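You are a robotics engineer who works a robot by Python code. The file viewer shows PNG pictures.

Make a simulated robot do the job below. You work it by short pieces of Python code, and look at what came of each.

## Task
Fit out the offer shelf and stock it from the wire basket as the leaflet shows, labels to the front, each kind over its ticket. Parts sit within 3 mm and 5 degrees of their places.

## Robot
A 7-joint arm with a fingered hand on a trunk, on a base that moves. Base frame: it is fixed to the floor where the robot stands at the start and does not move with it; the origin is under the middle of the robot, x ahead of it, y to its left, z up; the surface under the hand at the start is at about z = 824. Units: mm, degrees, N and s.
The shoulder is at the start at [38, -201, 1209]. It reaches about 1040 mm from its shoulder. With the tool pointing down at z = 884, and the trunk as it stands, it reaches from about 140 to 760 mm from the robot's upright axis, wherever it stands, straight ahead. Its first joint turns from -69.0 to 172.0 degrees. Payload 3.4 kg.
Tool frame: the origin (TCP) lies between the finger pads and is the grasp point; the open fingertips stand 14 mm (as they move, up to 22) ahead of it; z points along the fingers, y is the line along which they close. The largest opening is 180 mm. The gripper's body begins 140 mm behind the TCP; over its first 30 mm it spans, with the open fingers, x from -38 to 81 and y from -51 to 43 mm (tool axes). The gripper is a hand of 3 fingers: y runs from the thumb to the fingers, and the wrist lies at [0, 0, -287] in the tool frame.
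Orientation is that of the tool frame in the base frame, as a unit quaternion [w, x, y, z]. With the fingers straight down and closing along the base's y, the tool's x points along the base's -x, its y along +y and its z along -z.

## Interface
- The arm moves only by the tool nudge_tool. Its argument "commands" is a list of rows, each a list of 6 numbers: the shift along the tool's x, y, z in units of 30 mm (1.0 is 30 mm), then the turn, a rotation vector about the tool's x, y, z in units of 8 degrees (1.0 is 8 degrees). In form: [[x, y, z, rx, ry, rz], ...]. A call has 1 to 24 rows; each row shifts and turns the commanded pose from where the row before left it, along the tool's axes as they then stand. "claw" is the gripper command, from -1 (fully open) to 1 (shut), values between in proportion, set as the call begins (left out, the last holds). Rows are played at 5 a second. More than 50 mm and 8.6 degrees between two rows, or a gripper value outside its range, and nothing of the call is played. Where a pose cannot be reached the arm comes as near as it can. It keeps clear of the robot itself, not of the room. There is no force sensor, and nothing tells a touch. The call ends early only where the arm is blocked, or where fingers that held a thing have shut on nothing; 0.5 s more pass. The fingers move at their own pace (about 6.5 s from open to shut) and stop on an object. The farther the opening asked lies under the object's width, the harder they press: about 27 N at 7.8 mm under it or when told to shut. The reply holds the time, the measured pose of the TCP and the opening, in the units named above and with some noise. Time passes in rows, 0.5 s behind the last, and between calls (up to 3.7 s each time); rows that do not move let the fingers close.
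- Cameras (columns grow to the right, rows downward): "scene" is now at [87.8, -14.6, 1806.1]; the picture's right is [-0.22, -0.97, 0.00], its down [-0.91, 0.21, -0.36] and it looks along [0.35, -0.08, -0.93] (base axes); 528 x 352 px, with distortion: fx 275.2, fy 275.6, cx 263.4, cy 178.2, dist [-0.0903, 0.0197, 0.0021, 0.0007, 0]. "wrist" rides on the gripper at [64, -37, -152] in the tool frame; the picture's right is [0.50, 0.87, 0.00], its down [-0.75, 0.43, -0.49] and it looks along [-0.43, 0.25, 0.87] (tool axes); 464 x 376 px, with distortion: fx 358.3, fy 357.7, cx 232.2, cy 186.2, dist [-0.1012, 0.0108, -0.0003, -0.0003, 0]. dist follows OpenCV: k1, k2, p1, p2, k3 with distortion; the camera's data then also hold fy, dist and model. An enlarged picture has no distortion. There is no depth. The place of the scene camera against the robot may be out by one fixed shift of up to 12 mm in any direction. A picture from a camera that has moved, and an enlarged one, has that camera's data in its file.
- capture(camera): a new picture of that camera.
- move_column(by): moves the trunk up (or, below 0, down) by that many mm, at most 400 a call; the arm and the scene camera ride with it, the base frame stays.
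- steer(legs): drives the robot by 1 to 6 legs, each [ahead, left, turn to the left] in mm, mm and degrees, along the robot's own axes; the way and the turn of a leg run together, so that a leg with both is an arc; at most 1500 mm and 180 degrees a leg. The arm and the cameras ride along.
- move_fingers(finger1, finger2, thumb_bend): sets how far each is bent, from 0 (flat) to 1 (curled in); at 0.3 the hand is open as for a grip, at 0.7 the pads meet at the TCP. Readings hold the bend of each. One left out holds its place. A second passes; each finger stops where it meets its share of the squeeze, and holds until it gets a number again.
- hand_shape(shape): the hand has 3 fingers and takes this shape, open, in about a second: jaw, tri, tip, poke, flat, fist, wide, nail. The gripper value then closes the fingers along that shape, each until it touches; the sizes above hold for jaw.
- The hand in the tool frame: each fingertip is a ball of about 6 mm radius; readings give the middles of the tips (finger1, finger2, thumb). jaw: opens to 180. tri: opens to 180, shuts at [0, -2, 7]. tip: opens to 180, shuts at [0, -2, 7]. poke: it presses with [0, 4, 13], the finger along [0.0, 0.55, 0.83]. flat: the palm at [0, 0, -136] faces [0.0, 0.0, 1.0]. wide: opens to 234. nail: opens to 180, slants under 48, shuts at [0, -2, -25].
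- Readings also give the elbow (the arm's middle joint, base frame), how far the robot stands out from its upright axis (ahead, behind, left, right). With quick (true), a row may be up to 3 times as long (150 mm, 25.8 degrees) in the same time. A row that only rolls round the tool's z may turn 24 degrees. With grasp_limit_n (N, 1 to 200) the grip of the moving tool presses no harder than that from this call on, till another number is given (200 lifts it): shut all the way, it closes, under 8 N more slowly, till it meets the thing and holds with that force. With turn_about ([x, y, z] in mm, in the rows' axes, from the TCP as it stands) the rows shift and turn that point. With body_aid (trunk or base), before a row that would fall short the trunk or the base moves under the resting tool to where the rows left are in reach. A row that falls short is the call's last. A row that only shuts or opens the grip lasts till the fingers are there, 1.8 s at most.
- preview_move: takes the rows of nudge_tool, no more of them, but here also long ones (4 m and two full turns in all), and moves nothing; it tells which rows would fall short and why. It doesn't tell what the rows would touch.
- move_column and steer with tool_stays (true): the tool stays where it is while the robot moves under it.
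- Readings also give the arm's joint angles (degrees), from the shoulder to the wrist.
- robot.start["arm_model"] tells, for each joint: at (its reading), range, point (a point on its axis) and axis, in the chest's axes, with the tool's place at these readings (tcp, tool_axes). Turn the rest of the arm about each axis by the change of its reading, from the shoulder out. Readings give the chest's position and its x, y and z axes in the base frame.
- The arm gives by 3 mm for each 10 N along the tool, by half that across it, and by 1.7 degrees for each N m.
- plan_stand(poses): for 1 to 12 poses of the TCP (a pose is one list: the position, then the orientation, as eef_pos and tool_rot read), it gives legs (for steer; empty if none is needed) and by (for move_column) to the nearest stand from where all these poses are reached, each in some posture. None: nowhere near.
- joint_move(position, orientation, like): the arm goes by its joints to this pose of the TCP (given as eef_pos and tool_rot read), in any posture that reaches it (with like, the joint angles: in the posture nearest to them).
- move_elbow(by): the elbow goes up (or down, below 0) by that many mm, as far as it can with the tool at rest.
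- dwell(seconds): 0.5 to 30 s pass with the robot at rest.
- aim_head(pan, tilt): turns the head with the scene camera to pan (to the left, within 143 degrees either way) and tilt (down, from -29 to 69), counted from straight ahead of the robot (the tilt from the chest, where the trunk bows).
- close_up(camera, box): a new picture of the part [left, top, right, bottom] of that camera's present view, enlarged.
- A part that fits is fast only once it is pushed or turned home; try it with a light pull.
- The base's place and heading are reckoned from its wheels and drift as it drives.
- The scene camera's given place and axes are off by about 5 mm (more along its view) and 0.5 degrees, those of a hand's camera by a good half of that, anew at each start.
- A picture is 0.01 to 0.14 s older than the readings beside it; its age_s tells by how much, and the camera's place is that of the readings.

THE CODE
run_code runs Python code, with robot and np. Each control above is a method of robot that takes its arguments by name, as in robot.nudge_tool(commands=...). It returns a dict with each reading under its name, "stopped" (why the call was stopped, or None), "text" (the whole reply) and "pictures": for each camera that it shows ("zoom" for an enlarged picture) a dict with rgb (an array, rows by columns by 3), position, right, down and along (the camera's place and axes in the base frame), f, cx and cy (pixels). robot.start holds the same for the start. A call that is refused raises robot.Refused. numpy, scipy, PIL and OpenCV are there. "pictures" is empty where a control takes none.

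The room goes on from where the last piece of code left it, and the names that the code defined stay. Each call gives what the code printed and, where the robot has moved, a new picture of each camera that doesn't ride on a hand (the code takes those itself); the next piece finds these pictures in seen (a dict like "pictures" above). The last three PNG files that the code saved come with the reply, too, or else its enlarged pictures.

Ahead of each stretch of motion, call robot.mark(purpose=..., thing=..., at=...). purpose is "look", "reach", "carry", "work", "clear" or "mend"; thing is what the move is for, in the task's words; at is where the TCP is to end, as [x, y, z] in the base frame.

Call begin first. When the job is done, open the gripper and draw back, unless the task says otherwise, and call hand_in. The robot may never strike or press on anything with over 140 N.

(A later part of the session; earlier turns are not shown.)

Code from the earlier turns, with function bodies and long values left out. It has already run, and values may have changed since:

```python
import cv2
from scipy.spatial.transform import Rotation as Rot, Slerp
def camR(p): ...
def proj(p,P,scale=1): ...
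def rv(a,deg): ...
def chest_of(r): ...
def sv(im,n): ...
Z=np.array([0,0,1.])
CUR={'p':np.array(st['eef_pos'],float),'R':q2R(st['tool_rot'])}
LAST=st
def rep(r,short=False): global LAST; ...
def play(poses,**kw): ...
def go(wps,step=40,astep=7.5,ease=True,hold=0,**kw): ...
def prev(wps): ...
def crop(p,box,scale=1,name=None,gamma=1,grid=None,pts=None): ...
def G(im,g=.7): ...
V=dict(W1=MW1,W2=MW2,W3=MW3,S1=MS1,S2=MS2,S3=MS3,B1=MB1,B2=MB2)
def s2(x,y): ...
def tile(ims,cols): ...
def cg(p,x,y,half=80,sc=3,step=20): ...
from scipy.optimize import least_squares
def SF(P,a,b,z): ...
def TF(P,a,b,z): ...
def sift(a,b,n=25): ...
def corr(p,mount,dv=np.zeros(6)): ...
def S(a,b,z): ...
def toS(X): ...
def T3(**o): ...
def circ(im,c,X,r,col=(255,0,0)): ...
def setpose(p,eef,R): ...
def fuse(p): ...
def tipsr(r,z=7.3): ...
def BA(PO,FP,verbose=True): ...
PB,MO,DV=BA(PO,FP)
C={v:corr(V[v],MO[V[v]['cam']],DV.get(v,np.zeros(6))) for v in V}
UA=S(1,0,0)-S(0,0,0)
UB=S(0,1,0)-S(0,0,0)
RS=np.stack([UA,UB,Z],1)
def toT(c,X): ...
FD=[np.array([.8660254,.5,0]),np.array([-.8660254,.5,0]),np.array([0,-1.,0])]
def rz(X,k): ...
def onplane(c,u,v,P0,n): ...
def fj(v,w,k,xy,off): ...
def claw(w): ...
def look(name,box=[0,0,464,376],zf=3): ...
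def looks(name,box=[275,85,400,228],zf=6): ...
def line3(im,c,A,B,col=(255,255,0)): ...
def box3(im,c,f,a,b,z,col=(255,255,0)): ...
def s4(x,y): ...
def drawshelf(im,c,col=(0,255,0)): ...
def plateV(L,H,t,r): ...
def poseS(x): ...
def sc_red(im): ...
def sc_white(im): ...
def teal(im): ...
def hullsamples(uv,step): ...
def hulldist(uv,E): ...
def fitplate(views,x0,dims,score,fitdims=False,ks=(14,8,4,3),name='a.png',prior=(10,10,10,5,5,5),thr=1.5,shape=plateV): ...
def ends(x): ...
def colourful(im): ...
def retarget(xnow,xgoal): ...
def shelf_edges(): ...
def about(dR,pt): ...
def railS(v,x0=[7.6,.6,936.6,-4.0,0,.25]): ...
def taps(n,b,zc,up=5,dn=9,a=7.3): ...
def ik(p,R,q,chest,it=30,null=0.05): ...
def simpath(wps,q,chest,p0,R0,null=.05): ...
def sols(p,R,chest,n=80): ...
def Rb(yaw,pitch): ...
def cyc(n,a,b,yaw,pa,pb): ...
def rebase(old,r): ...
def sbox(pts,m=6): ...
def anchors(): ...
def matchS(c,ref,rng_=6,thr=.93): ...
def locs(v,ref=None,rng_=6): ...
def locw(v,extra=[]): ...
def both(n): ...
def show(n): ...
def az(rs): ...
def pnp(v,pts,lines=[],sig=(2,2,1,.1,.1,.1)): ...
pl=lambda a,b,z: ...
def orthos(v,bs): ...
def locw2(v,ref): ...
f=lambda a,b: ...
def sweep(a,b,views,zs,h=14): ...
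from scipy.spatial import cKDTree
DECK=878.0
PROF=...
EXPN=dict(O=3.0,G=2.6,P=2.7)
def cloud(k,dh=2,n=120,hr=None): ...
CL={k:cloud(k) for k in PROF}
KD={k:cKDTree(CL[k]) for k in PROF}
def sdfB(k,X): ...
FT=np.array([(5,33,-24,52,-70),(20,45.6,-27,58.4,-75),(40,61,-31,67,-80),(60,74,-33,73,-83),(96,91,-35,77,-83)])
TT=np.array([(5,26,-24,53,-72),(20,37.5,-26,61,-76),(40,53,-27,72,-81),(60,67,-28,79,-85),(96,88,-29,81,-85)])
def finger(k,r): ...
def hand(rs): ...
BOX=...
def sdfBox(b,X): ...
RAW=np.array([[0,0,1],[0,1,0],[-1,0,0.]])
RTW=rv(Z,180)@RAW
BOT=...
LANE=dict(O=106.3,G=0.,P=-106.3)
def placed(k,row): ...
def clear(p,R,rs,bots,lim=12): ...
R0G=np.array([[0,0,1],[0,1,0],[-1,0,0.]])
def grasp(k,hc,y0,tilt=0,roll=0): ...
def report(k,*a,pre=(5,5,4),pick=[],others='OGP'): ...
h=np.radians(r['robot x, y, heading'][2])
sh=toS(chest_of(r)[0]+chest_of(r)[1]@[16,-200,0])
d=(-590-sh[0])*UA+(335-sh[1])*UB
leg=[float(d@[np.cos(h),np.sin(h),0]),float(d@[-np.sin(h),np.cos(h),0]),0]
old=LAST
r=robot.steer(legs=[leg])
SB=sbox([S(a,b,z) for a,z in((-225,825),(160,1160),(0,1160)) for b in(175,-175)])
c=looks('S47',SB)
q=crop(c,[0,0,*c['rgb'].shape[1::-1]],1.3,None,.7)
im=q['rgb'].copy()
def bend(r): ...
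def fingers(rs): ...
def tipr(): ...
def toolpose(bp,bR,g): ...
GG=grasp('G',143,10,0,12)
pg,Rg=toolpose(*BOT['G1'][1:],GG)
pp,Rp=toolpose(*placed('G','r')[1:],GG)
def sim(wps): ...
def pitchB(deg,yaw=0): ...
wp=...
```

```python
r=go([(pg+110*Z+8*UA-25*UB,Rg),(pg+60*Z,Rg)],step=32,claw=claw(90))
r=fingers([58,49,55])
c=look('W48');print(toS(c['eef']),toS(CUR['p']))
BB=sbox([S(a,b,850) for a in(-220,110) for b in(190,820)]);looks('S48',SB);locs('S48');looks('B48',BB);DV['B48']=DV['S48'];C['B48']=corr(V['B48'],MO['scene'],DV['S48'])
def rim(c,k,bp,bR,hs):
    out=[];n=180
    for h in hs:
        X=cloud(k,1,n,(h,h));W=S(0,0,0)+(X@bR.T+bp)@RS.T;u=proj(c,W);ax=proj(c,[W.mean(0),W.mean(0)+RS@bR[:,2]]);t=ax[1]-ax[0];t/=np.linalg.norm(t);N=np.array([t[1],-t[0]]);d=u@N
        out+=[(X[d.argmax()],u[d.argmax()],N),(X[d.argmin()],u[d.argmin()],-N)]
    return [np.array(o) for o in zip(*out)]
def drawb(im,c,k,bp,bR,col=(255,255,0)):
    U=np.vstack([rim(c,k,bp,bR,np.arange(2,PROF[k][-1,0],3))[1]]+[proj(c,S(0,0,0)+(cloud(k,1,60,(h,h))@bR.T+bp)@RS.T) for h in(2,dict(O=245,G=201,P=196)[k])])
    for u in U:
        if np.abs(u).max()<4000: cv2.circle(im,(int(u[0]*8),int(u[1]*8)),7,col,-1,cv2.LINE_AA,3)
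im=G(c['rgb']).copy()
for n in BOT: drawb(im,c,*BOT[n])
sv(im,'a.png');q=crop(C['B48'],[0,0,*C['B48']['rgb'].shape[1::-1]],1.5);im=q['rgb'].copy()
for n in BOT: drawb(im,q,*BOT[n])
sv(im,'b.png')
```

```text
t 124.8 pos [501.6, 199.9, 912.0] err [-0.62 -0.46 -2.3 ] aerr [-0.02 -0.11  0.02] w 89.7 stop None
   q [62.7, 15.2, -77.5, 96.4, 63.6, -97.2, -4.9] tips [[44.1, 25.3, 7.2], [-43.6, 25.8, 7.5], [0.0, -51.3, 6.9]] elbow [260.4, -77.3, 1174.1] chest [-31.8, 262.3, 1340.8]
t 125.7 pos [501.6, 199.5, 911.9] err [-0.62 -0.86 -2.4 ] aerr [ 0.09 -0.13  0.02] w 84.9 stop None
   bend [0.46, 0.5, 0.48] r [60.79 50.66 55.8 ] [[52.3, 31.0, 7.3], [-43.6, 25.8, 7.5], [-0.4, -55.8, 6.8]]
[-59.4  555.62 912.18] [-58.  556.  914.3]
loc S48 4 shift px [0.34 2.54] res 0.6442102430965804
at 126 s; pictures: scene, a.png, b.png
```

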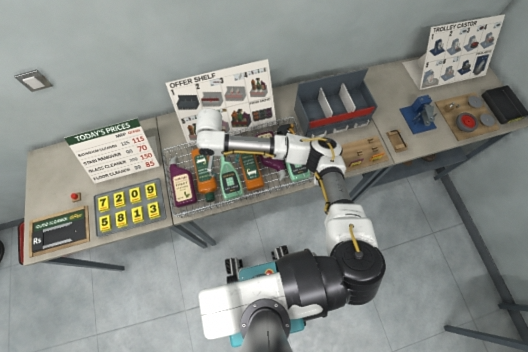

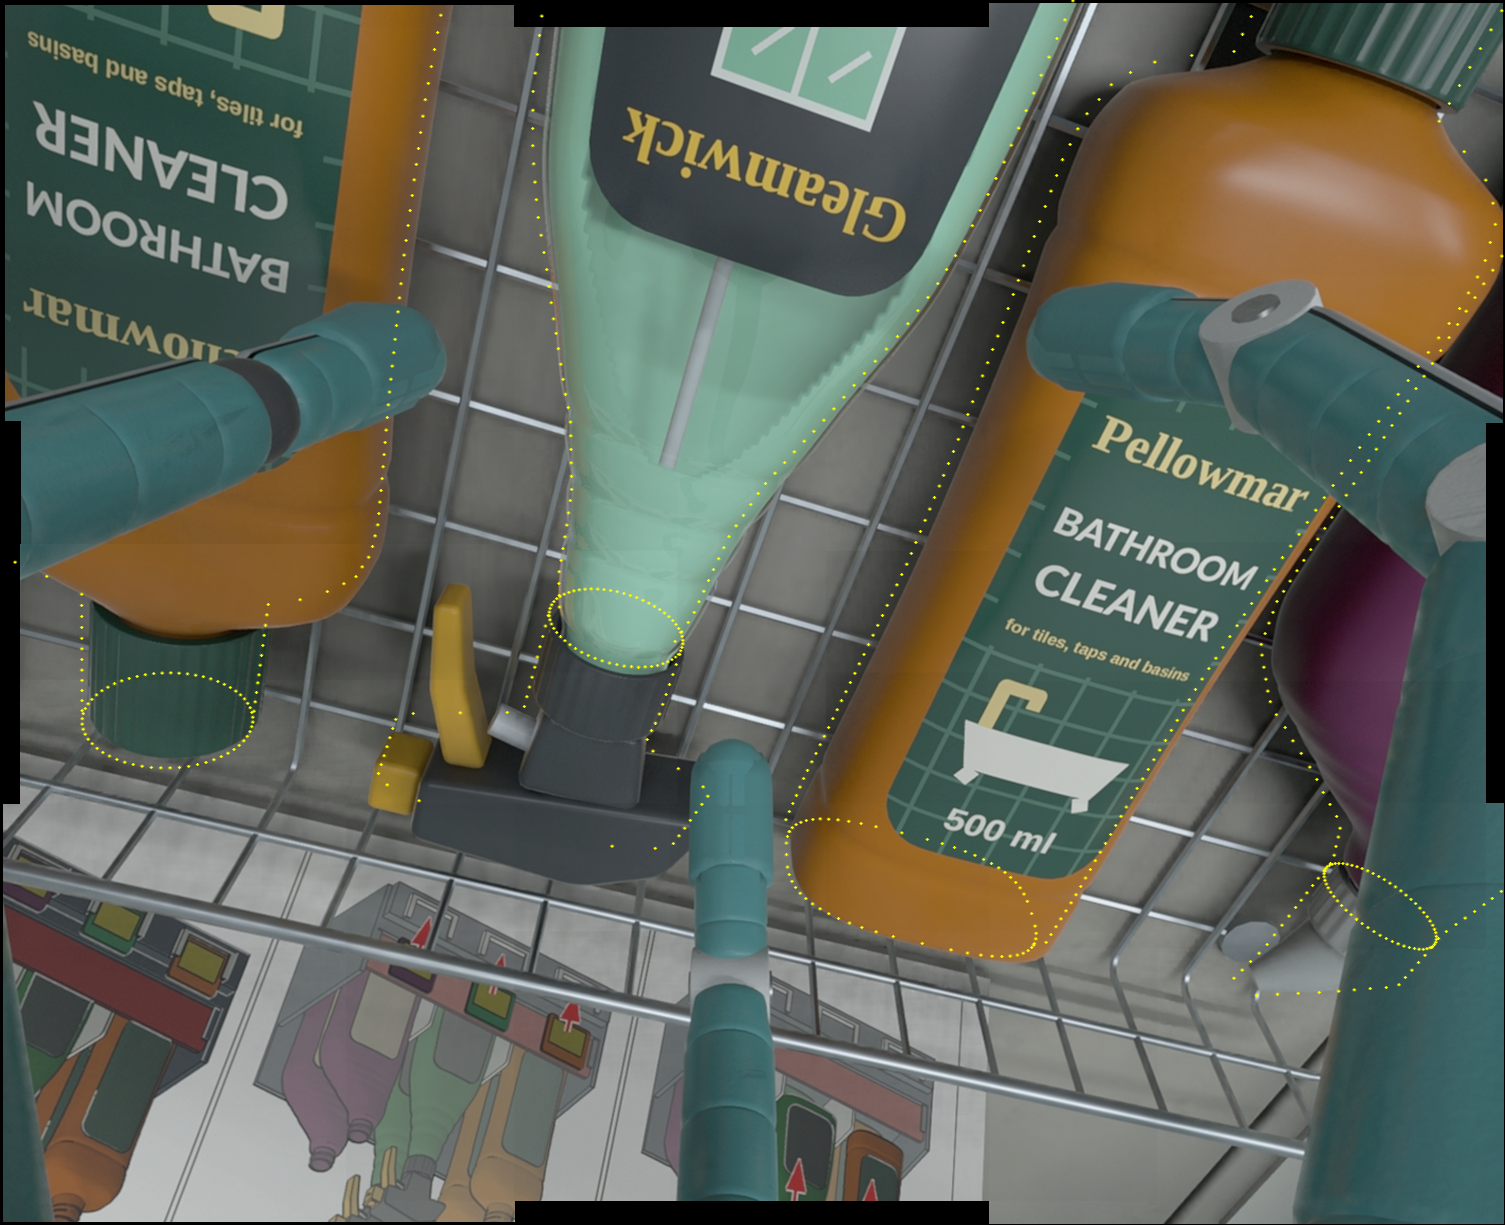

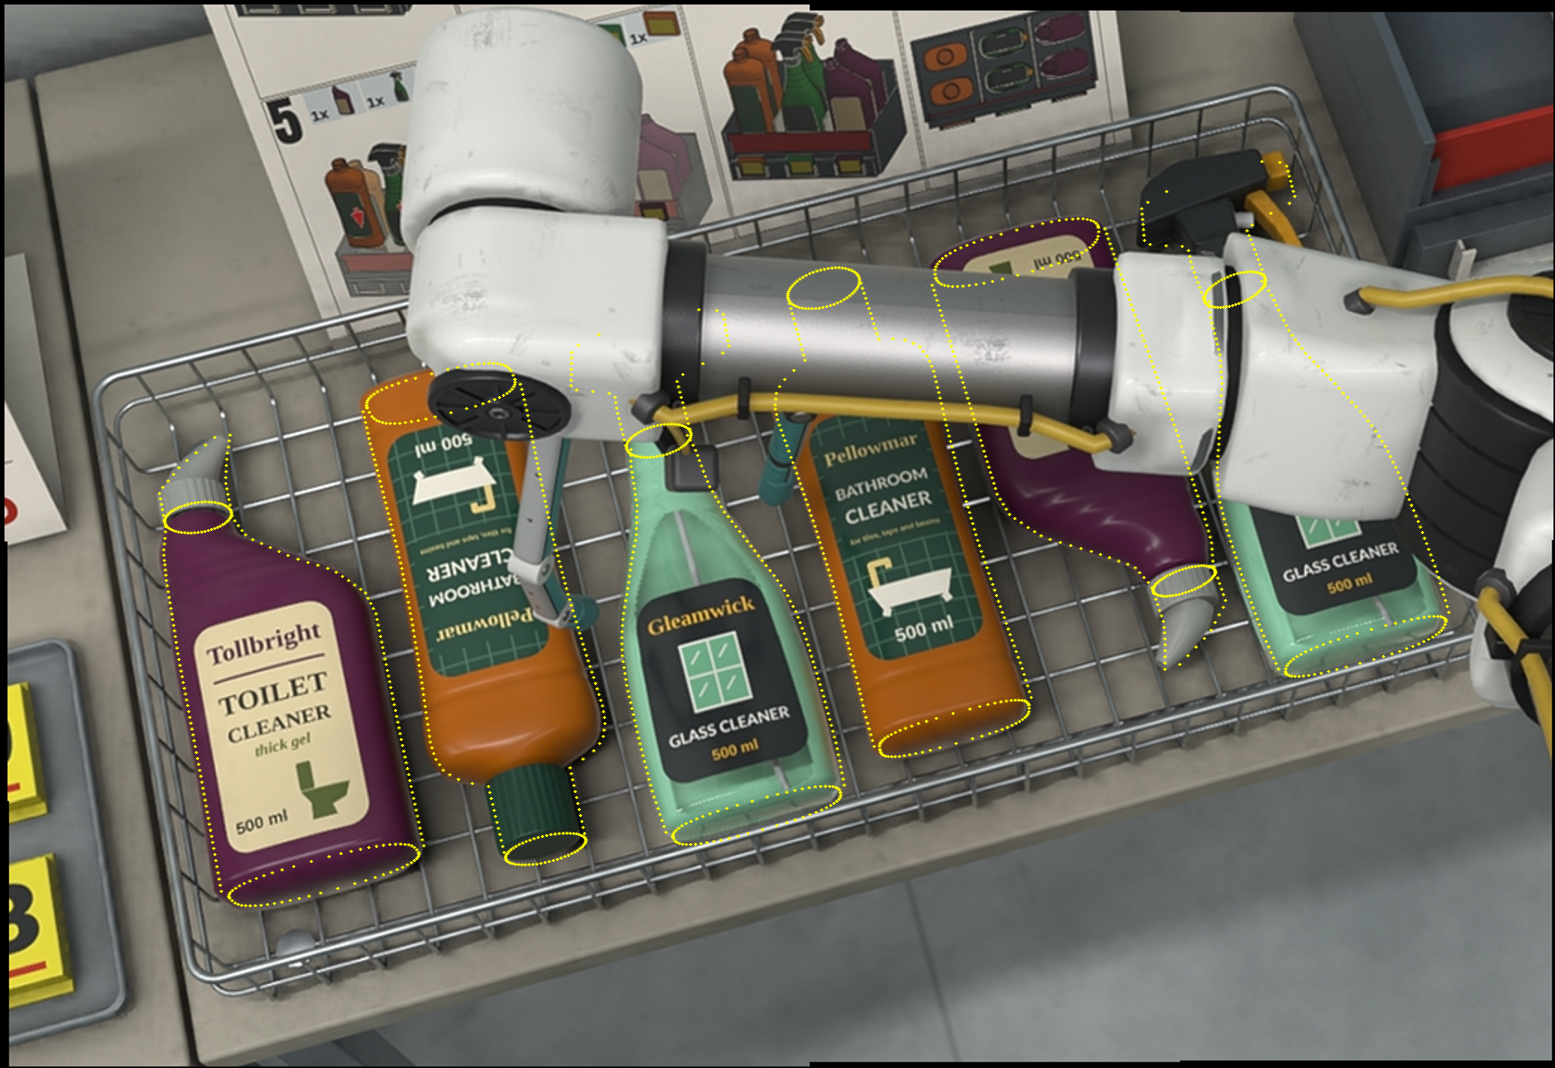

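```python
def surf(k,y,h):
    P=PROF[k];l,r,w=[np.interp(h,P[:,0],P[:,i]) for i in(1,2,3)];e=EXPN[k]
    return np.stack([-w*np.clip(1-np.abs((y-(l+r)/2)/((l-r)/2))**e,0,1)**(1/e),y+0*h,h+0*y],-1)
def fastproj(p,P):
    c=(P-p['position'])@camR(p);return np.stack([p['f']*c[...,0]/c[...,2]+p['cx'],p['f']*c[...,1]/c[...,2]+p['cy']],-1),c[...,2]
def BW(X,bp,bR): return S(0,0,0)+(X@bR.T+bp)@RS.T
LR=dict(O=(34,25,172),G=(38,8,118),P=(39,6,136));RES=4
def unwrap(c,k,bp,bR):
    w,h0,h1=LR[k];yy,hh=np.meshgrid(w-np.arange(2*w*RES)/RES,h1-np.arange((h1-h0)*RES)/RES);u,d=fastproj(c,BW(surf(k,yy,hh),bp,bR));u[d<20]=-10
    sc=c['f']/np.median(d)/RES;im=c['rgb'] if sc<1.3 else cv2.GaussianBlur(c['rgb'],(0,0),sc*.6)*(c['rgb'].sum(2,keepdims=True)>0).astype('u1')
    return cv2.remap(im,u[...,0].astype('f4'),u[...,1].astype('f4'),cv2.INTER_CUBIC)
TEX={k:unwrap(C['B2'],*BOT[k+'2']) for k in 'OGP'}
def track(views,k,bp,bR,prior=(8,8,8,4,4,4),rs=(7,4,2,1.5),name='a.png',thr=.8):
    bp0,bR0=np.array(bp,float),bR;w,h0,h1=LR[k];x=np.zeros(6);T=cv2.GaussianBlur(cv2.cvtColor(TEX[k],7).astype('f4'),(0,0),.7);hp=6*RES
    ev=cv2.cornerMinEigenVal(T,2*hp-8,5);pose=lambda x:(bp0+x[:3]+bR0@[0,0,90]-Rot.from_rotvec(np.radians(x[3:])).as_matrix()@bR0@[0,0,90],Rot.from_rotvec(np.radians(x[3:])).as_matrix()@bR0)
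    G_=[(i,j) for i in range(hp+4,T.shape[0]-hp-3,4*RES) for j in range(hp+14,T.shape[1]-hp-13,4*RES) if ev[i,j]>.05*ev.max()]
    for m in rs:
        m=int(m*RES);OB=[];bp,bR=pose(x);UW=[]
        for v in views:
            U=unwrap(C[v],k,bp,bR);UW.append(U);Ug=np.pad(cv2.GaussianBlur(cv2.cvtColor(U,7).astype('f4'),(0,0),1.6 if C[v]['cam']=='wrist' else .5),m,mode='edge');bad=np.pad(U.sum(2)==0,m);X=[];O=[]
            for i,j in G_:
                if bad[i-hp:i+hp+2*m+1,j-hp:j+hp+2*m+1].any():continue
                M=cv2.matchTemplate(Ug[i-hp:i+hp+2*m+1,j-hp:j+hp+2*m+1],T[i-hp:i+hp+1,j-hp:j+hp+1],cv2.TM_CCOEFF_NORMED);_,s,_,(a,b)=cv2.minMaxLoc(M)
                if s<thr or a in(0,2*m) or b in(0,2*m):continue
                da=.5*(M[b,a-1]-M[b,a+1])/(M[b,a-1]-2*M[b,a]+M[b,a+1]);db=.5*(M[b-1,a]-M[b+1,a])/(M[b-1,a]-2*M[b,a]+M[b+1,a])
                X.append(surf(k,w-j/RES,h1-i/RES));O.append(fastproj(C[v],BW(surf(k,w-(j+a+da-m)/RES,h1-(i+b+db-m)/RES),bp,bR))[0])
            OB.append((np.array(X),np.array(O)))
        def f(x):
            p,R=pose(x);out=[x/prior]
            for v,(X,O) in zip(views,OB):
                if len(X)>2: u,d=fastproj(C[v],BW(X,p,R));out.append(((u-O)*d[:,None]/C[v]['f']).ravel()/.35)
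            return np.concatenate(out)
        s=least_squares(f,x,loss='cauchy',f_scale=max(1,m/RES/1.5));x=s.x
    bp,bR=pose(x);print(k,'n',[len(o[0]) for o in OB],'res %.2f'%(np.median(np.abs(s.fun[6:]))*.35 if len(s.fun)>6 else -1),'delta',x,'base',bp)
    if name:
        ims=[]
        for v in views:
            c=C[v];u=proj(c,BW(CL[k][::50],bp,bR));lo=np.clip(u.min(0)-40,0,None).astype(int);hi=np.minimum(u.max(0)+40,c['rgb'].shape[1::-1]).astype(int)
            if c['cam']=='wrist':lo=np.array([200,0]);hi=np.array([1300,1200])
            q=crop(c,[*lo,*hi],760/max(hi-lo));im=G(q['rgb']).copy();drawb(im,q,k,bp,bR);ims.append(im)
        sv(tile(ims,len(ims)),name)
    return bp,bR
for v in('W48','B48','B2','W1'):
    for n in('G1','O1','O2'): print(v,n,end=' ');track([v],*BOT[n],name=None,prior=(8,8,8 if v[0]=='W' else .1,1,1,4))
for n in BOT: print(n,end=' ');track(['B2','W1'],*BOT[n],name=None,prior=(8,8,3,1,1,4))
sv(tile([TEX[k] for k in 'OGP']+[unwrap(C['W48'],*BOT['G1']),unwrap(C['W48'],*BOT['O1'])],5),'a.png')
```

```text
W48 G1 G n [60] res 0.03 delta [ 0.19  1.43  0.74  0.16  1.61 -0.15] base [-200.77  547.66  850.27]
W48 O1 O n [244] res 0.10 delta [-1.44  1.98  1.88 -0.02  0.4  -0.09] base [ 56.55 644.85 847.25]
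W48 O2 O n [115] res 0.03 delta [-0.48  1.95  1.66  0.3   0.69  0.02] base [-185.97  449.42  848.75]
B48 G1 G n [191] res 0.02 delta [ 2.97  1.03 -0.    0.18 -0.04 -0.1 ] base [-198.03  547.19  846.93]
B48 O1 O n [218] res 0.12 delta [ 1.5   1.84  0.    0.02 -0.07 -0.2 ] base [ 59.5  644.52 846.11]
B48 O2 O n [242] res 0.05 delta [ 2.29  1.44 -0.   -0.26  0.17 -0.26] base [-183.2   449.35  846.27]
B2 G1 G n [190] res 0.02 delta [ 0.31 -0.59 -0.01  0.7  -0.09  0.26] base [-200.69  545.    846.86]
B2 O1 O n [244] res 0.14 delta [-1.64  0.81  0.01 -0.02 -0.05  0.06] base [ 56.36 643.9  846.09]
B2 O2 O n [244] res 0.00 delta [-0.  0. -0.  0.  0.  0.] base [-185.5  447.5  846. ]
W1 G1 G n [190] res 0.04 delta [ 0.49  0.09 -1.76  1.15  0.24  0.23] base [-200.51  545.73  845.61]
W1 O1 O n [244] res 0.12 delta [-2.42  0.1   1.27  0.12  0.45  0.17] base [ 55.58 643.37 846.56]
W1 O2 O n [244] res 0.03 delta [-0.34 -0.31  0.26 -0.49  0.45 -0.03] base [-185.84  447.24  846.97]
P1 P n [253, 1] res 0.11 delta [-3.72  2.01 -1.81  0.62  0.41  0.19] base [-176.72  744.21  845.83]
O1 O n [244, 244] res 0.13 delta [-2.03  0.52  0.6   0.1   0.12  0.07] base [ 55.97 643.64 846.41]
G1 G n [190, 190] res 0.04 delta [ 0.56 -0.28 -0.92  0.82 -0.04  0.22] base [-200.44  545.38  846.01]
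O2 O n [244, 244] res 0.03 delta [-0.37 -0.22  0.77 -0.17  0.23 -0.  ] base [-185.87  447.28  847.14]
P2 P n [253, 253] res 0.03 delta [-0.29 -0.11  0.54 -0.18  0.15 -0.06] base [ 52.71 349.   847.3 ]
G2 G n [191, 112] res 0.04 delta [ 0.63 -0.18 -1.24 -0.25 -0.35 -0.04] base [-200.37  250.78  845.21]
at 126 s; pictures: a.png
```

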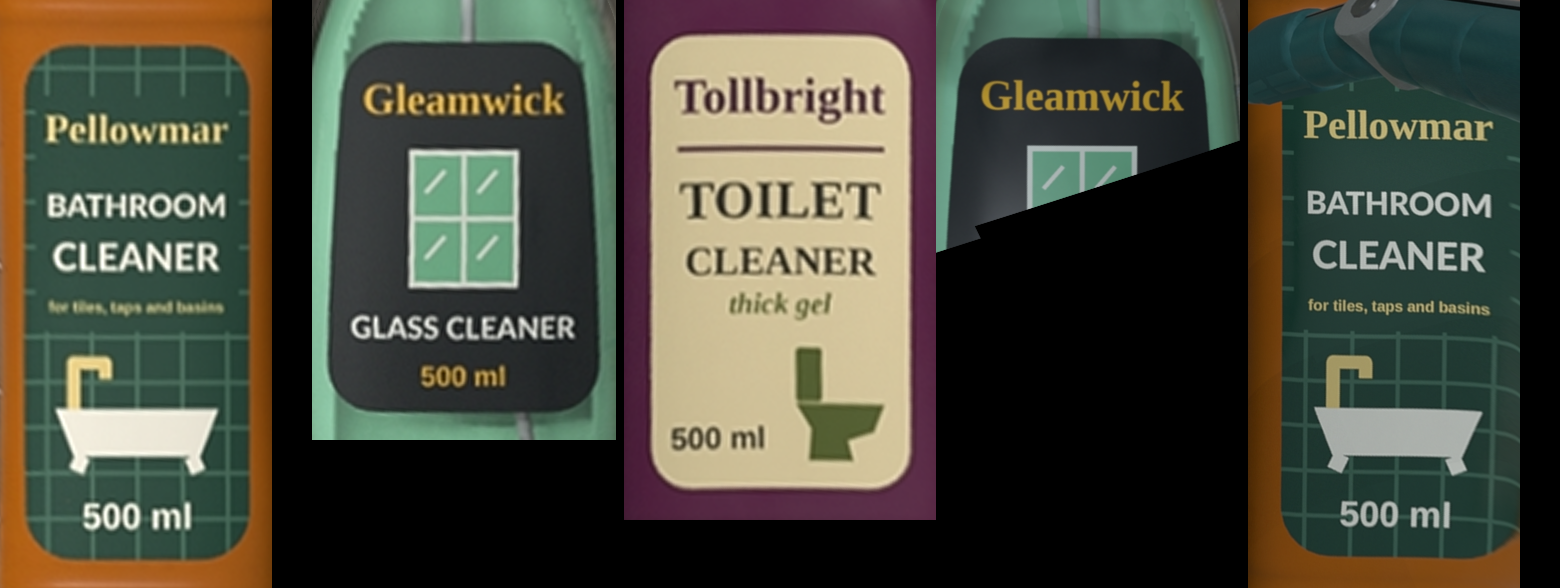

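```python
CUR['p']=CUR['p']+np.array([-.9,-.4,-2.2])
BOT.update(P1=('P',np.array([-176.7,744.2,847]),RAW),O1=('O',np.array([56,643.6,846.7]),RTW),G1=('G',np.array([-200.5,545.4,846]),RAW),O2=('O',np.array([-185.8,447.3,846.7]),RAW),P2=('P',np.array([52.7,349,847.3]),RTW),G2=('G',np.array([-200.4,250.8,846]),RAW))
pg,Rg=toolpose(np.array([-200.7,547.0,847.0]),RAW,GG)
r=go([(pg+30*Z-.7*UB,Rg),(pg-.7*UB,Rg)],step=10)
c=look('W49');print(toS(c['eef']),toS(CUR['p']))
bp,bR=track(['W49'],'G',[-200.7,547.4,847.7],RAW,prior=(8,8,8,1,.1,4))
print('tips in bottle',(toS(c['eef']+c['tips']@c['R'].T)-bp)@bR)
```

```text
t 127.5 pos [503.5, 199.8, 857.7] err [ 0.93 -0.81  3.4 ] aerr [ 0.09 -0.13  0.02] w 84.9 stop None
   q [59.8, 14.4, -81.0, 91.6, 60.3, -91.5, -7.0] tips [[52.3, 31.0, 7.3], [-43.6, 25.8, 7.5], [-0.4, -55.8, 6.8]] elbow [251.5, -67.6, 1154.6] chest [-31.8, 262.3, 1341.0]
[-56.89 555.93 857.34] [-57.7 556.3 854.3]
G n [57] res 0.04 delta [ 0.99 -0.78  0.39  0.22  0.01 -0.17] base [-199.71  546.89  848.1 ]
tips in bottle [[ -1.75  50.53  97.96]
 [ -1.74  25.79 190.76]
 [ -2.59 -45.23 131.76]]
at 128 s; pictures: scene, a.png
```

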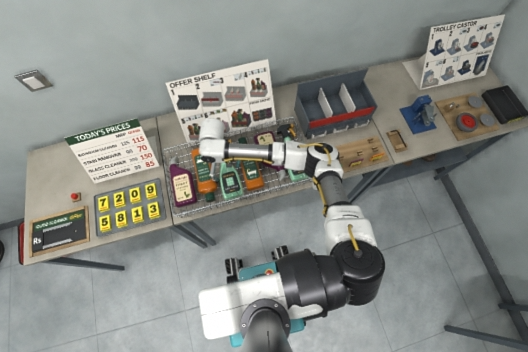

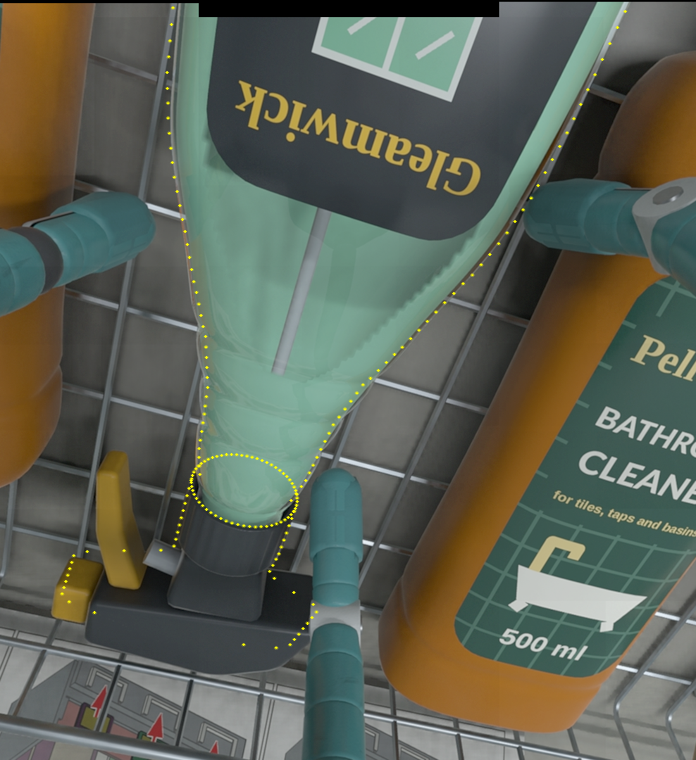

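```python
CUR['p']=CUR['p']+np.array([.5,0,2.2])
r=go([(CUR['p']-3*Z,None)],ease=False)
r=fingers([35,22,28])
c=look('W50');print(toS(c['eef']),toS(CUR['p']))
bp,bR=track(['W50'],'G',bp,RAW,prior=(8,8,8,4,4,4))
print('tips in bottle',(toS(c['eef']+c['tips']@c['R'].T)-bp)@bR);print(r['text'])
```

```text
t 128.1 pos [503.6, 200.3, 854.1] err [ 0.53 -0.31  0.6 ] aerr [ 0.09 -0.13  0.02] w 84.9 stop None
   q [59.6, 14.3, -81.2, 91.2, 60.1, -91.2, -7.2] tips [[52.3, 31.0, 7.3], [-43.6, 25.8, 7.5], [-0.4, -55.8, 6.8]] elbow [252.6, -66.8, 1151.5] chest [-31.8, 262.4, 1341.0]
t 129.7 pos [503.2, 199.9, 853.8] err [ 0.13 -0.71  0.3 ] aerr [ 0.07 -0.25  0.02] w 57.6 stop None
   bend [0.55, 0.57, 0.56] r [39.61 34.66 40.9 ] [[32.8, 22.4, 7.2], [-27.9, 21.0, 8.9], [-0.3, -40.9, 7.4]]
[-56.98 556.27 853.35] [-57.21 556.38 853.5 ]
G n [52] res 0.02 delta [-2.77  0.92  0.22  0.58  2.23  0.65] base [-202.41  546.77  851.82]
tips in bottle [[  1.51  36.84 118.58]
 [  0.58  22.21 177.52]
 [  0.27 -32.16 137.04]]
time_s: 129.7
eef_pos: [503.2, 199.9, 853.8]
tool_rot: [0.002, 0.179, 0.984, 0.001]
width: 57.6
shape: fingers
bend: [0.55, 0.57, 0.56]
fingertips: [[32.8, 22.4, 7.2], [-27.9, 21.0, 8.9], [-0.3, -40.9, 7.4]]
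joint angles: [59.6, 14.3, -81.2, 91.3, 59.9, -91.0, -7.1]
elbow: [250.4, -64.2, 1148.5]
trunk travel left (down, up): [-447.0, 95.0]
robot x, y, heading: [-37.4, 263.5, -12.1]
stands out: [615.0, 285.0, 258.0, 336.0]
chest position: [-31.5, 262.2, 1340.9]
chest axes: [[0.9777, -0.2096, -0.0084], [0.2096, 0.9778, 0.0023], [0.0077, -0.004, 1.0]]
head pan, tilt: [-12.9, 68.8]
at 130 s; pictures: scene, a.png
```

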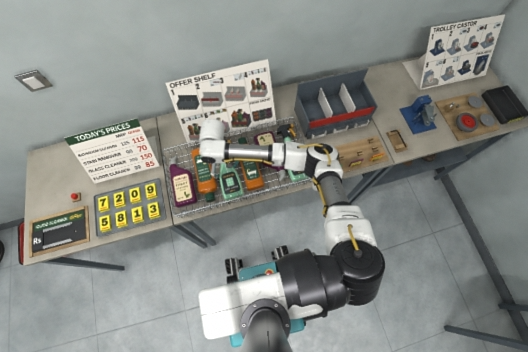

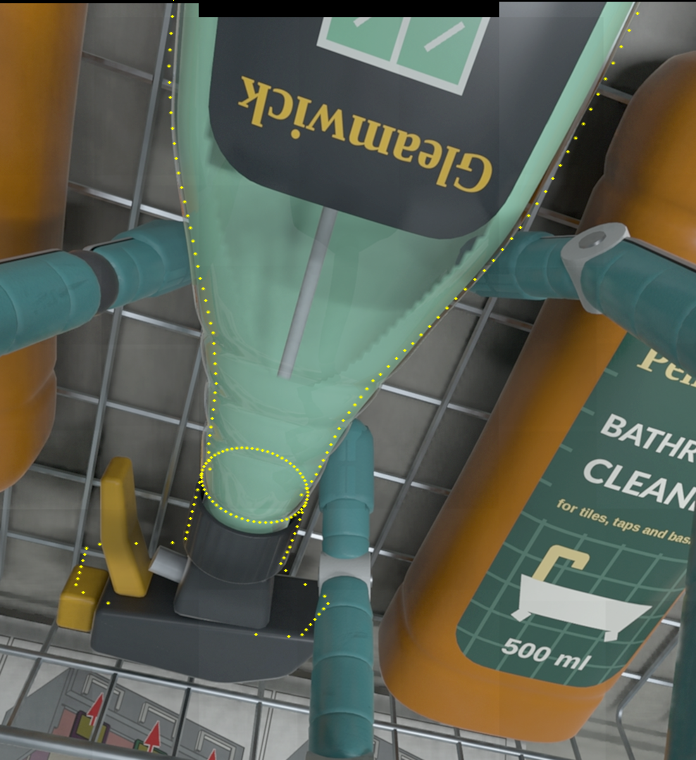

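```python
def inhand(c,bp,bR): return c['R'].T@(S(*bp)-c['eef']),c['R'].T@RS@bR
def fromhand(c,ih): return toS(c['eef']+c['R']@ih[0]),RS.T@c['R']@ih[1]
IH50=inhand(C['W50'],bp,bR)
robot.mark(purpose='carry',thing='glass cleaner for the back row',at=list(S(109,10,1021)))
r=go([(CUR['p']+25*Z+3*UA,None)],step=7)
c=look('W51');bp,bR=track(['W51'],'G',*fromhand(c,IH50),prior=(10,10,10,10,10,10));IH51=inhand(c,bp,bR)
```

```text
t 131.9 pos [506.4, 199.4, 878.4] err [ 0.37 -0.76 -0.1 ] aerr [-0.32  0.17  0.13] w 57.5 stop None
   q [61.2, 14.2, -79.8, 92.5, 61.7, -93.7, -6.6] tips [[33.5, 23.3, 8.6], [-28.8, 17.8, 8.8], [-0.4, -39.7, 7.4]] elbow [255.7, -67.4, 1162.2] chest [-31.4, 262.8, 1341.0]
G n [22] res 0.05 delta [-2.16  0.09 -8.    2.79 -7.9   0.83] base [-201.55  545.4   856.94]
at 132 s; pictures: scene, a.png
```

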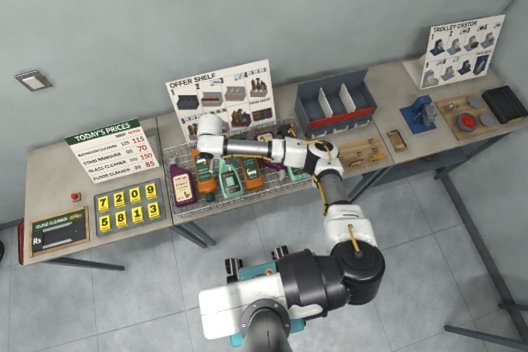

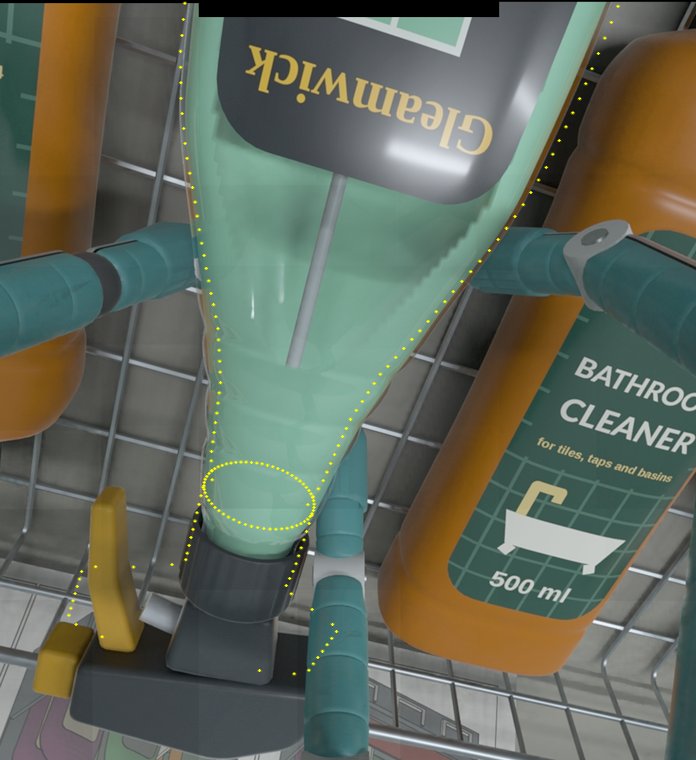

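```python
robot.mark(purpose='mend',thing='glass cleaner for the back row',at=list(S(-63,551,854)))
r=go([(CUR['p']-24.5*Z,None)],step=8)
r=fingers([60,58,52])
c=look('W52');print(toS(c['eef']),toS(CUR['p']))
bp,bR=track(['W52'],'G',[-200,546.5,848],RAW,prior=(8,8,8,1,.1,4))
print('tips in bottle',(toS(c['eef']+c['tips']@c['R'].T)-bp)@bR)
```

```text
t 133.5 pos [504.9, 199.6, 853.3] err [-1.13 -0.56 -0.7 ] aerr [-0.24  0.63  0.02] w 56.2 stop None
   q [59.7, 13.7, -80.8, 90.1, 60.6, -91.7, -7.9] tips [[32.6, 23.3, 7.4], [-29.9, 19.2, 9.8], [-0.4, -39.7, 7.4]] elbow [255.5, -60.8, 1151.6] chest [-31.5, 262.9, 1341.0]
t 134.8 pos [505.0, 200.0, 853.0] err [-1.03 -0.16 -1.  ] aerr [-0.29 -0.3   0.02] w 83.8 stop None
   bend [0.46, 0.46, 0.49] r [59.44 59.57 54.  ] [[51.2, 30.2, 8.4], [-51.7, 29.6, 8.0], [0.0, -54.0, 6.5]]
[-55.3  556.17 853.51] [-54.21 556.38 854.  ]
G n [48] res 0.03 delta [-2.16  1.05  0.11  0.14  0.01  0.72] base [-202.16  546.42  848.11]
tips in bottle [[  3.48  48.57 103.69]
 [  2.44  25.41 203.94]
 [  0.85 -44.8  135.15]]
at 135 s; pictures: scene, a.png
```

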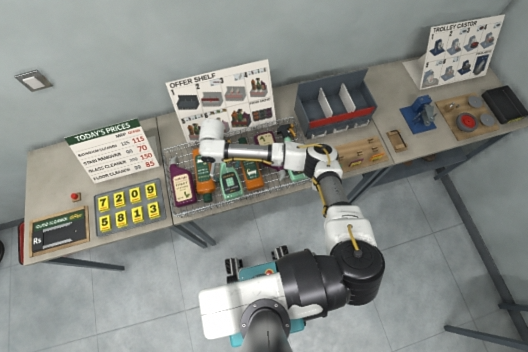

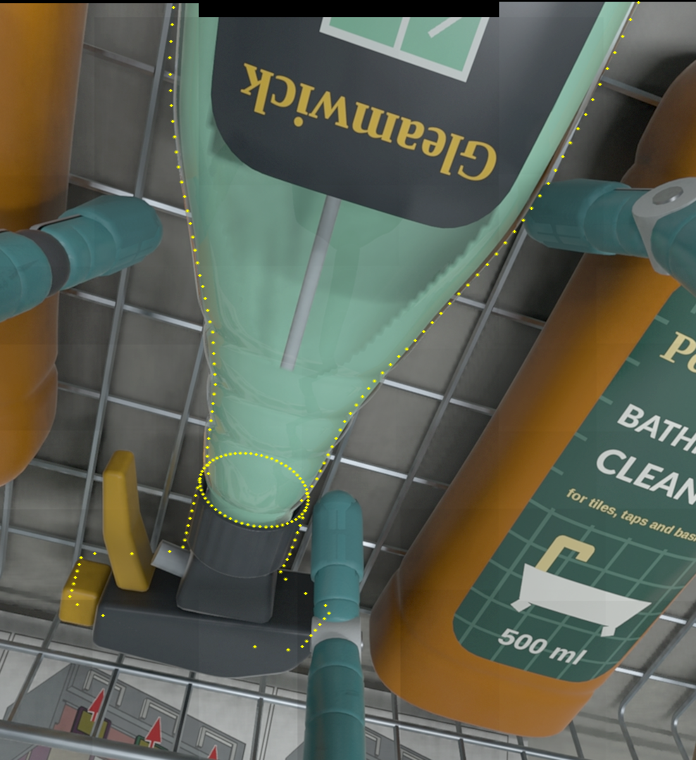

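```python
GG=grasp('G',138,4,-3,13);pg,Rg=toolpose(bp,bR,GG)
e=C['W52']['eef']-CUR['p']
r=fingers([64,60,52])
r=go([(pg-.7*e,Rg)],step=5)
r=fingers([46,48,30])
c=look('W53');print(toS(c['eef']),toS(CUR['p']))
bp,bR=track(['W53'],'G',bp,bR,prior=(8,8,8,1,.1,4))
print('tips in bottle',(toS(c['eef']+c['tips']@c['R'].T)-bp)@bR)
IH53=inhand(c,bp,bR);IH53f=inhand(c,*track(['W53'],'G',bp,bR,prior=(10,10,10,10,10,10),name=None))
```

```text
t 135.6 pos [506.4, 200.2, 853.7] err [ 0.37  0.04 -0.3 ] aerr [-0.29 -0.3   0.02] w 87.3 stop None
   bend [0.44, 0.46, 0.49] r [64.1  59.81 54.  ] [[55.6, 31.9, 9.0], [-51.8, 29.9, 6.5], [0.0, -54.0, 6.5]]
t 136.8 pos [496.6, 196.9, 854.3] err [ 0.68 -0.73 -1.45] aerr [-0.3  -0.1  -0.17] w 87.3 stop None
   q [58.6, 15.8, -82.0, 95.5, 56.3, -91.4, -4.0] tips [[55.6, 31.9, 9.0], [-51.8, 29.9, 6.5], [0.0, -54.0, 6.5]] elbow [242.6, -76.5, 1148.8] chest [-31.3, 262.9, 1341.0]
t 138.5 pos [497.0, 197.3, 854.5] err [ 1.08 -0.33 -1.25] aerr [-0.32 -0.22 -0.29] w 66.0 stop None
   bend [0.5, 0.52, 0.56] r [51.49 45.61 42.  ] [[45.6, 24.0, 6.3], [-39.1, 23.5, 7.9], [-0.6, -42.0, 8.7]]
[-63.15 551.76 854.57] [-63.82 552.36 855.75]
G n [66] res 0.03 delta [-0.54 -4.63  0.3   0.4   0.01  0.76] base [-202.68  540.59  848.42]
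tips in bottle [[  3.19  41.76 101.78]
 [ -0.28  20.76 183.78]
 [  2.07 -33.49 130.63]]
G n [66] res 0.02 delta [-0.52  0.1   0.15  0.28  1.18  0.11] base [-203.17  540.51  850.41]
at 139 s; pictures: scene, a.png
```

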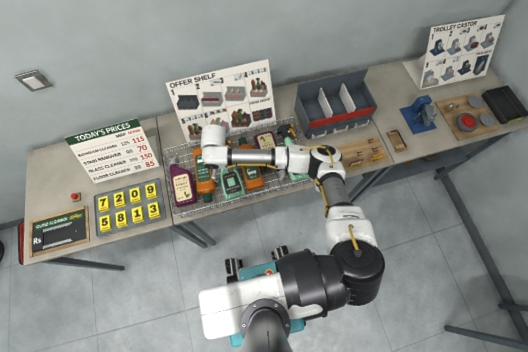

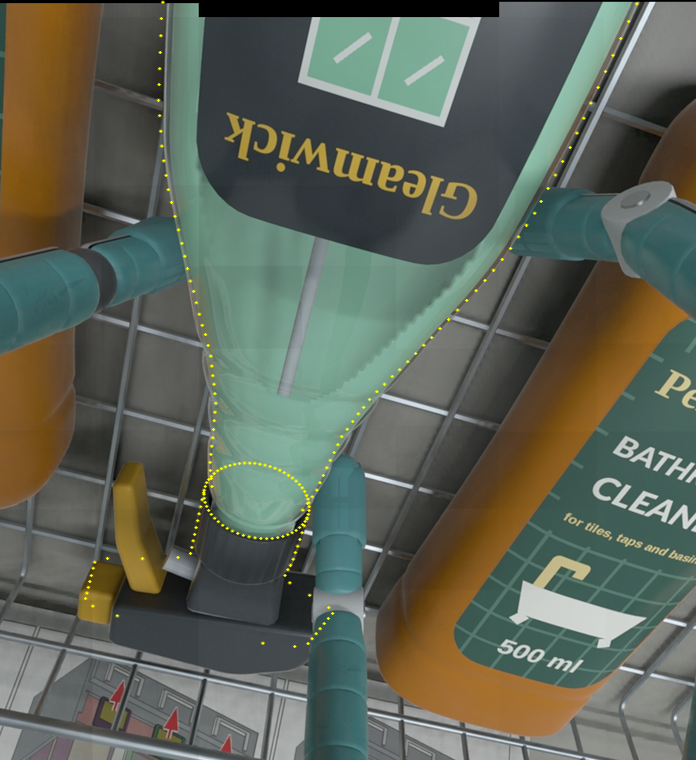

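```python
r=robot.move_fingers(finger2=bend(22));rep(r,1);print(tipr(),r['fingertips'])
c=look('W54')
bp,bR=track(['W54'],'G',bp,bR,prior=(8,8,8,1,.1,4))
print('tips in bottle',(toS(c['eef']+c['tips']@c['R'].T)-bp)@bR)
IH53=inhand(c,bp,bR);IH53f=inhand(c,*track(['W54'],'G',bp,bR,prior=(10,10,10,10,10,10),name=None))
```

```text
t 139.5 pos [497.1, 197.1, 854.4] err [ 1.18 -0.53 -1.35] aerr [-0.2  -0.24 -0.28] w 56.9 stop None
[41.99 36.89 39.6 ] [[35.5, 22.5, 6.9], [-30.3, 21.3, 8.7], [-0.3, -39.6, 9.7]]
G n [0] res -1.00 delta [0. 0. 0. 0. 0. 0.] base [-202.68  540.59  848.42]
tips in bottle [[  2.86  37.67 111.63]
 [  0.77  20.57 175.17]
 [  2.97 -31.29 131.4 ]]
G n [0] res -1.00 delta [0. 0. 0. 0. 0. 0.] base [-202.68  540.59  848.42]
at 139 s; pictures: scene, a.png
```

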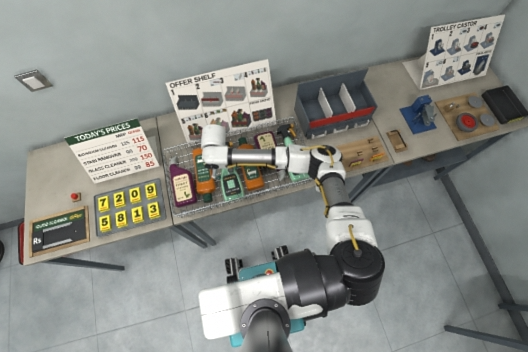

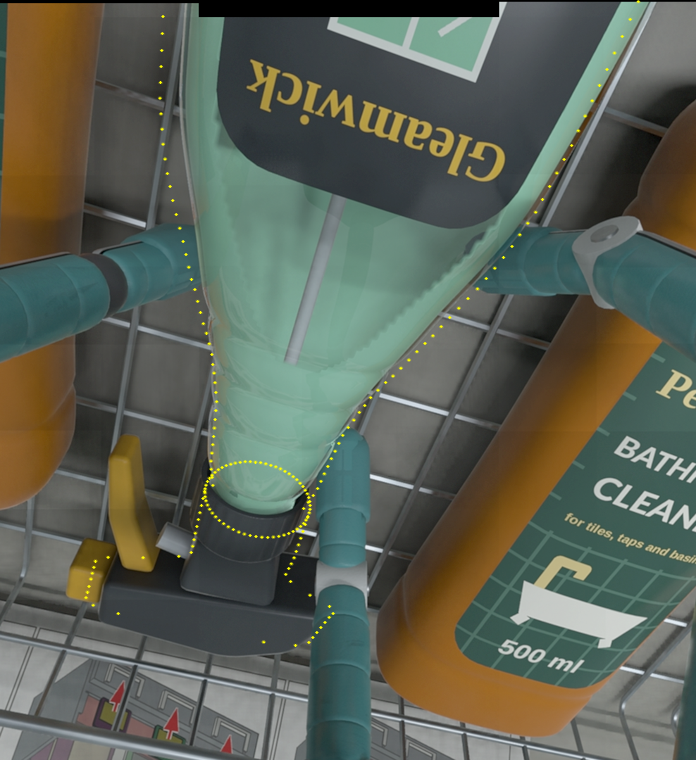

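```python
r1=robot.capture(camera='wrist'); r2=robot.capture(camera='scene')
print(r1['text'])
from PIL import Image
Image.fromarray(r1['pictures']['wrist']['rgb']).resize((928,752)).save('w.png')
Image.fromarray(r2['pictures']['scene']['rgb']).resize((1056,704)).save('s.png')
import inspect
```

```text
taken
at 139 s; pictures: w.png, s.png
```

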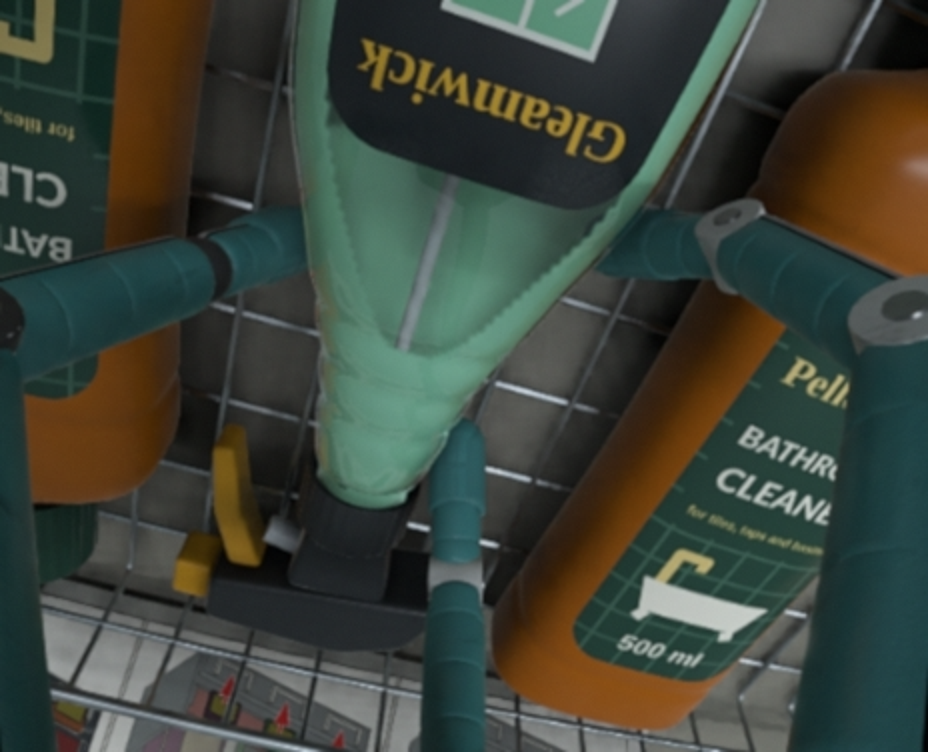

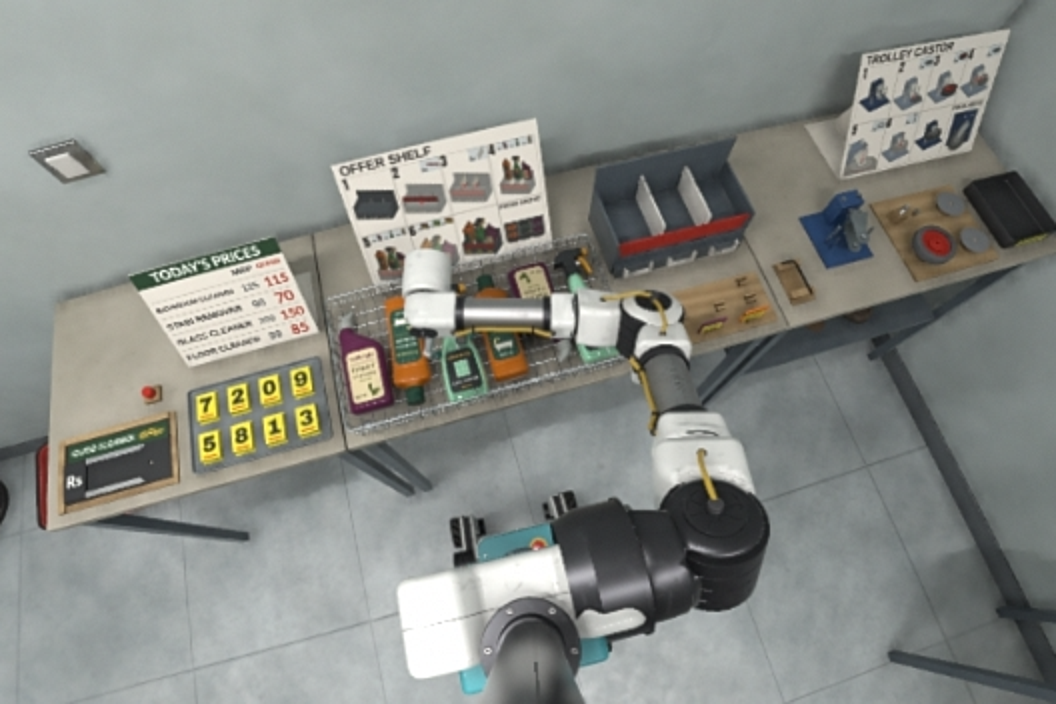

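```python
import time
print(list(C.keys())[-8:]); print(BB,SB)
c=look('W60'); 
print(bp,Rot.from_matrix(bR@pitchB(90).T).as_rotvec(degrees=True))
bp,bR=track(['W60'],'G',[-211,547,848],pitchB(90,0),rs=(9,7,4,2,1.5))
print(Rot.from_matrix(bR@pitchB(90).T).as_rotvec(degrees=True))
print(LAST['fingertips'],LAST['bend'],toS(CUR['p']),toS(c['eef']))
for t in LAST['fingertips']:
    X=toS(c['eef']+c['R']@np.array(t)); q=bR.T@(X-bp); print(X,q,sdfB('G',q[None]))
print(PROF['G'])
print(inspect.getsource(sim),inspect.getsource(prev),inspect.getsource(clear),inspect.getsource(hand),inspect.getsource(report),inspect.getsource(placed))
```

```text
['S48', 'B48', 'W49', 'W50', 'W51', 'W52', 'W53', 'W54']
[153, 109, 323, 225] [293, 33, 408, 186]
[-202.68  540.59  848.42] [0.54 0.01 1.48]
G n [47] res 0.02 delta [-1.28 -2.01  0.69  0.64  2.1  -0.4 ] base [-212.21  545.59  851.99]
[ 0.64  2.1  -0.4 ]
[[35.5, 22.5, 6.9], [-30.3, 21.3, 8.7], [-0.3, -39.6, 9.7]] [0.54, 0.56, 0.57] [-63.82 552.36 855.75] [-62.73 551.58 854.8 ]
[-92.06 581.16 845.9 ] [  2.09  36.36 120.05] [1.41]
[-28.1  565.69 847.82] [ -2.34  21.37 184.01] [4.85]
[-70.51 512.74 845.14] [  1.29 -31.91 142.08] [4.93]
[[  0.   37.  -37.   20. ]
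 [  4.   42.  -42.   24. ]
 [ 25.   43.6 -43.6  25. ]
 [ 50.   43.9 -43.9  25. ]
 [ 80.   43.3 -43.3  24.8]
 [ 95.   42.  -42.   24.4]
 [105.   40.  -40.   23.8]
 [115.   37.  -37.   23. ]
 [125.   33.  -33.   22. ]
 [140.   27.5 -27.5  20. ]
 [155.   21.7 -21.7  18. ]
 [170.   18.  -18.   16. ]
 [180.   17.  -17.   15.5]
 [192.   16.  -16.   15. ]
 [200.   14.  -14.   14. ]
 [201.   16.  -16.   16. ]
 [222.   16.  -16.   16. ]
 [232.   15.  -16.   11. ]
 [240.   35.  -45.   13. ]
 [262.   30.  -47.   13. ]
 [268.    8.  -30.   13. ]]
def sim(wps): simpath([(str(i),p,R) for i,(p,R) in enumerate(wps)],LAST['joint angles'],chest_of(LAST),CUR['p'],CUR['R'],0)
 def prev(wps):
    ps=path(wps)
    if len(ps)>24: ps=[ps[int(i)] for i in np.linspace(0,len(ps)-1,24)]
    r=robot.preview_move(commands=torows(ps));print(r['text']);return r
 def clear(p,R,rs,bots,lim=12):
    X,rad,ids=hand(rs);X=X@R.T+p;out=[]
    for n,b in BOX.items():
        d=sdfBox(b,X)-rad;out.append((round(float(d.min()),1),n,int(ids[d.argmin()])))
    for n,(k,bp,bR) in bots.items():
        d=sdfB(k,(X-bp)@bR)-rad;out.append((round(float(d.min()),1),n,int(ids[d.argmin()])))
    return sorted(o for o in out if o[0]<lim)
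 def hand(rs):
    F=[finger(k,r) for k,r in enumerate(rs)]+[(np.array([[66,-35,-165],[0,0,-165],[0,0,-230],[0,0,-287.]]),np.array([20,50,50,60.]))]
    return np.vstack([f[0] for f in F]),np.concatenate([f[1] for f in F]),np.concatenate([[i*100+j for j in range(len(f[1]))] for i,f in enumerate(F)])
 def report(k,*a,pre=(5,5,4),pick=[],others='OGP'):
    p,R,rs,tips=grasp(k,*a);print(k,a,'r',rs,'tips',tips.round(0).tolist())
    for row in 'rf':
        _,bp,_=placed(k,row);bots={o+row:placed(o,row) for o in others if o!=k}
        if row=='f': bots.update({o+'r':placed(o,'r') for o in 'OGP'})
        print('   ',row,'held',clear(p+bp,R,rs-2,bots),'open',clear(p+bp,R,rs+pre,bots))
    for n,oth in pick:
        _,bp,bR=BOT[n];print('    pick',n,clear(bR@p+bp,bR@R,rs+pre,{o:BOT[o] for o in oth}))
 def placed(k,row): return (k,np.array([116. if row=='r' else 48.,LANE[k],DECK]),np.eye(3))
at 139 s; pictures: a.png
```

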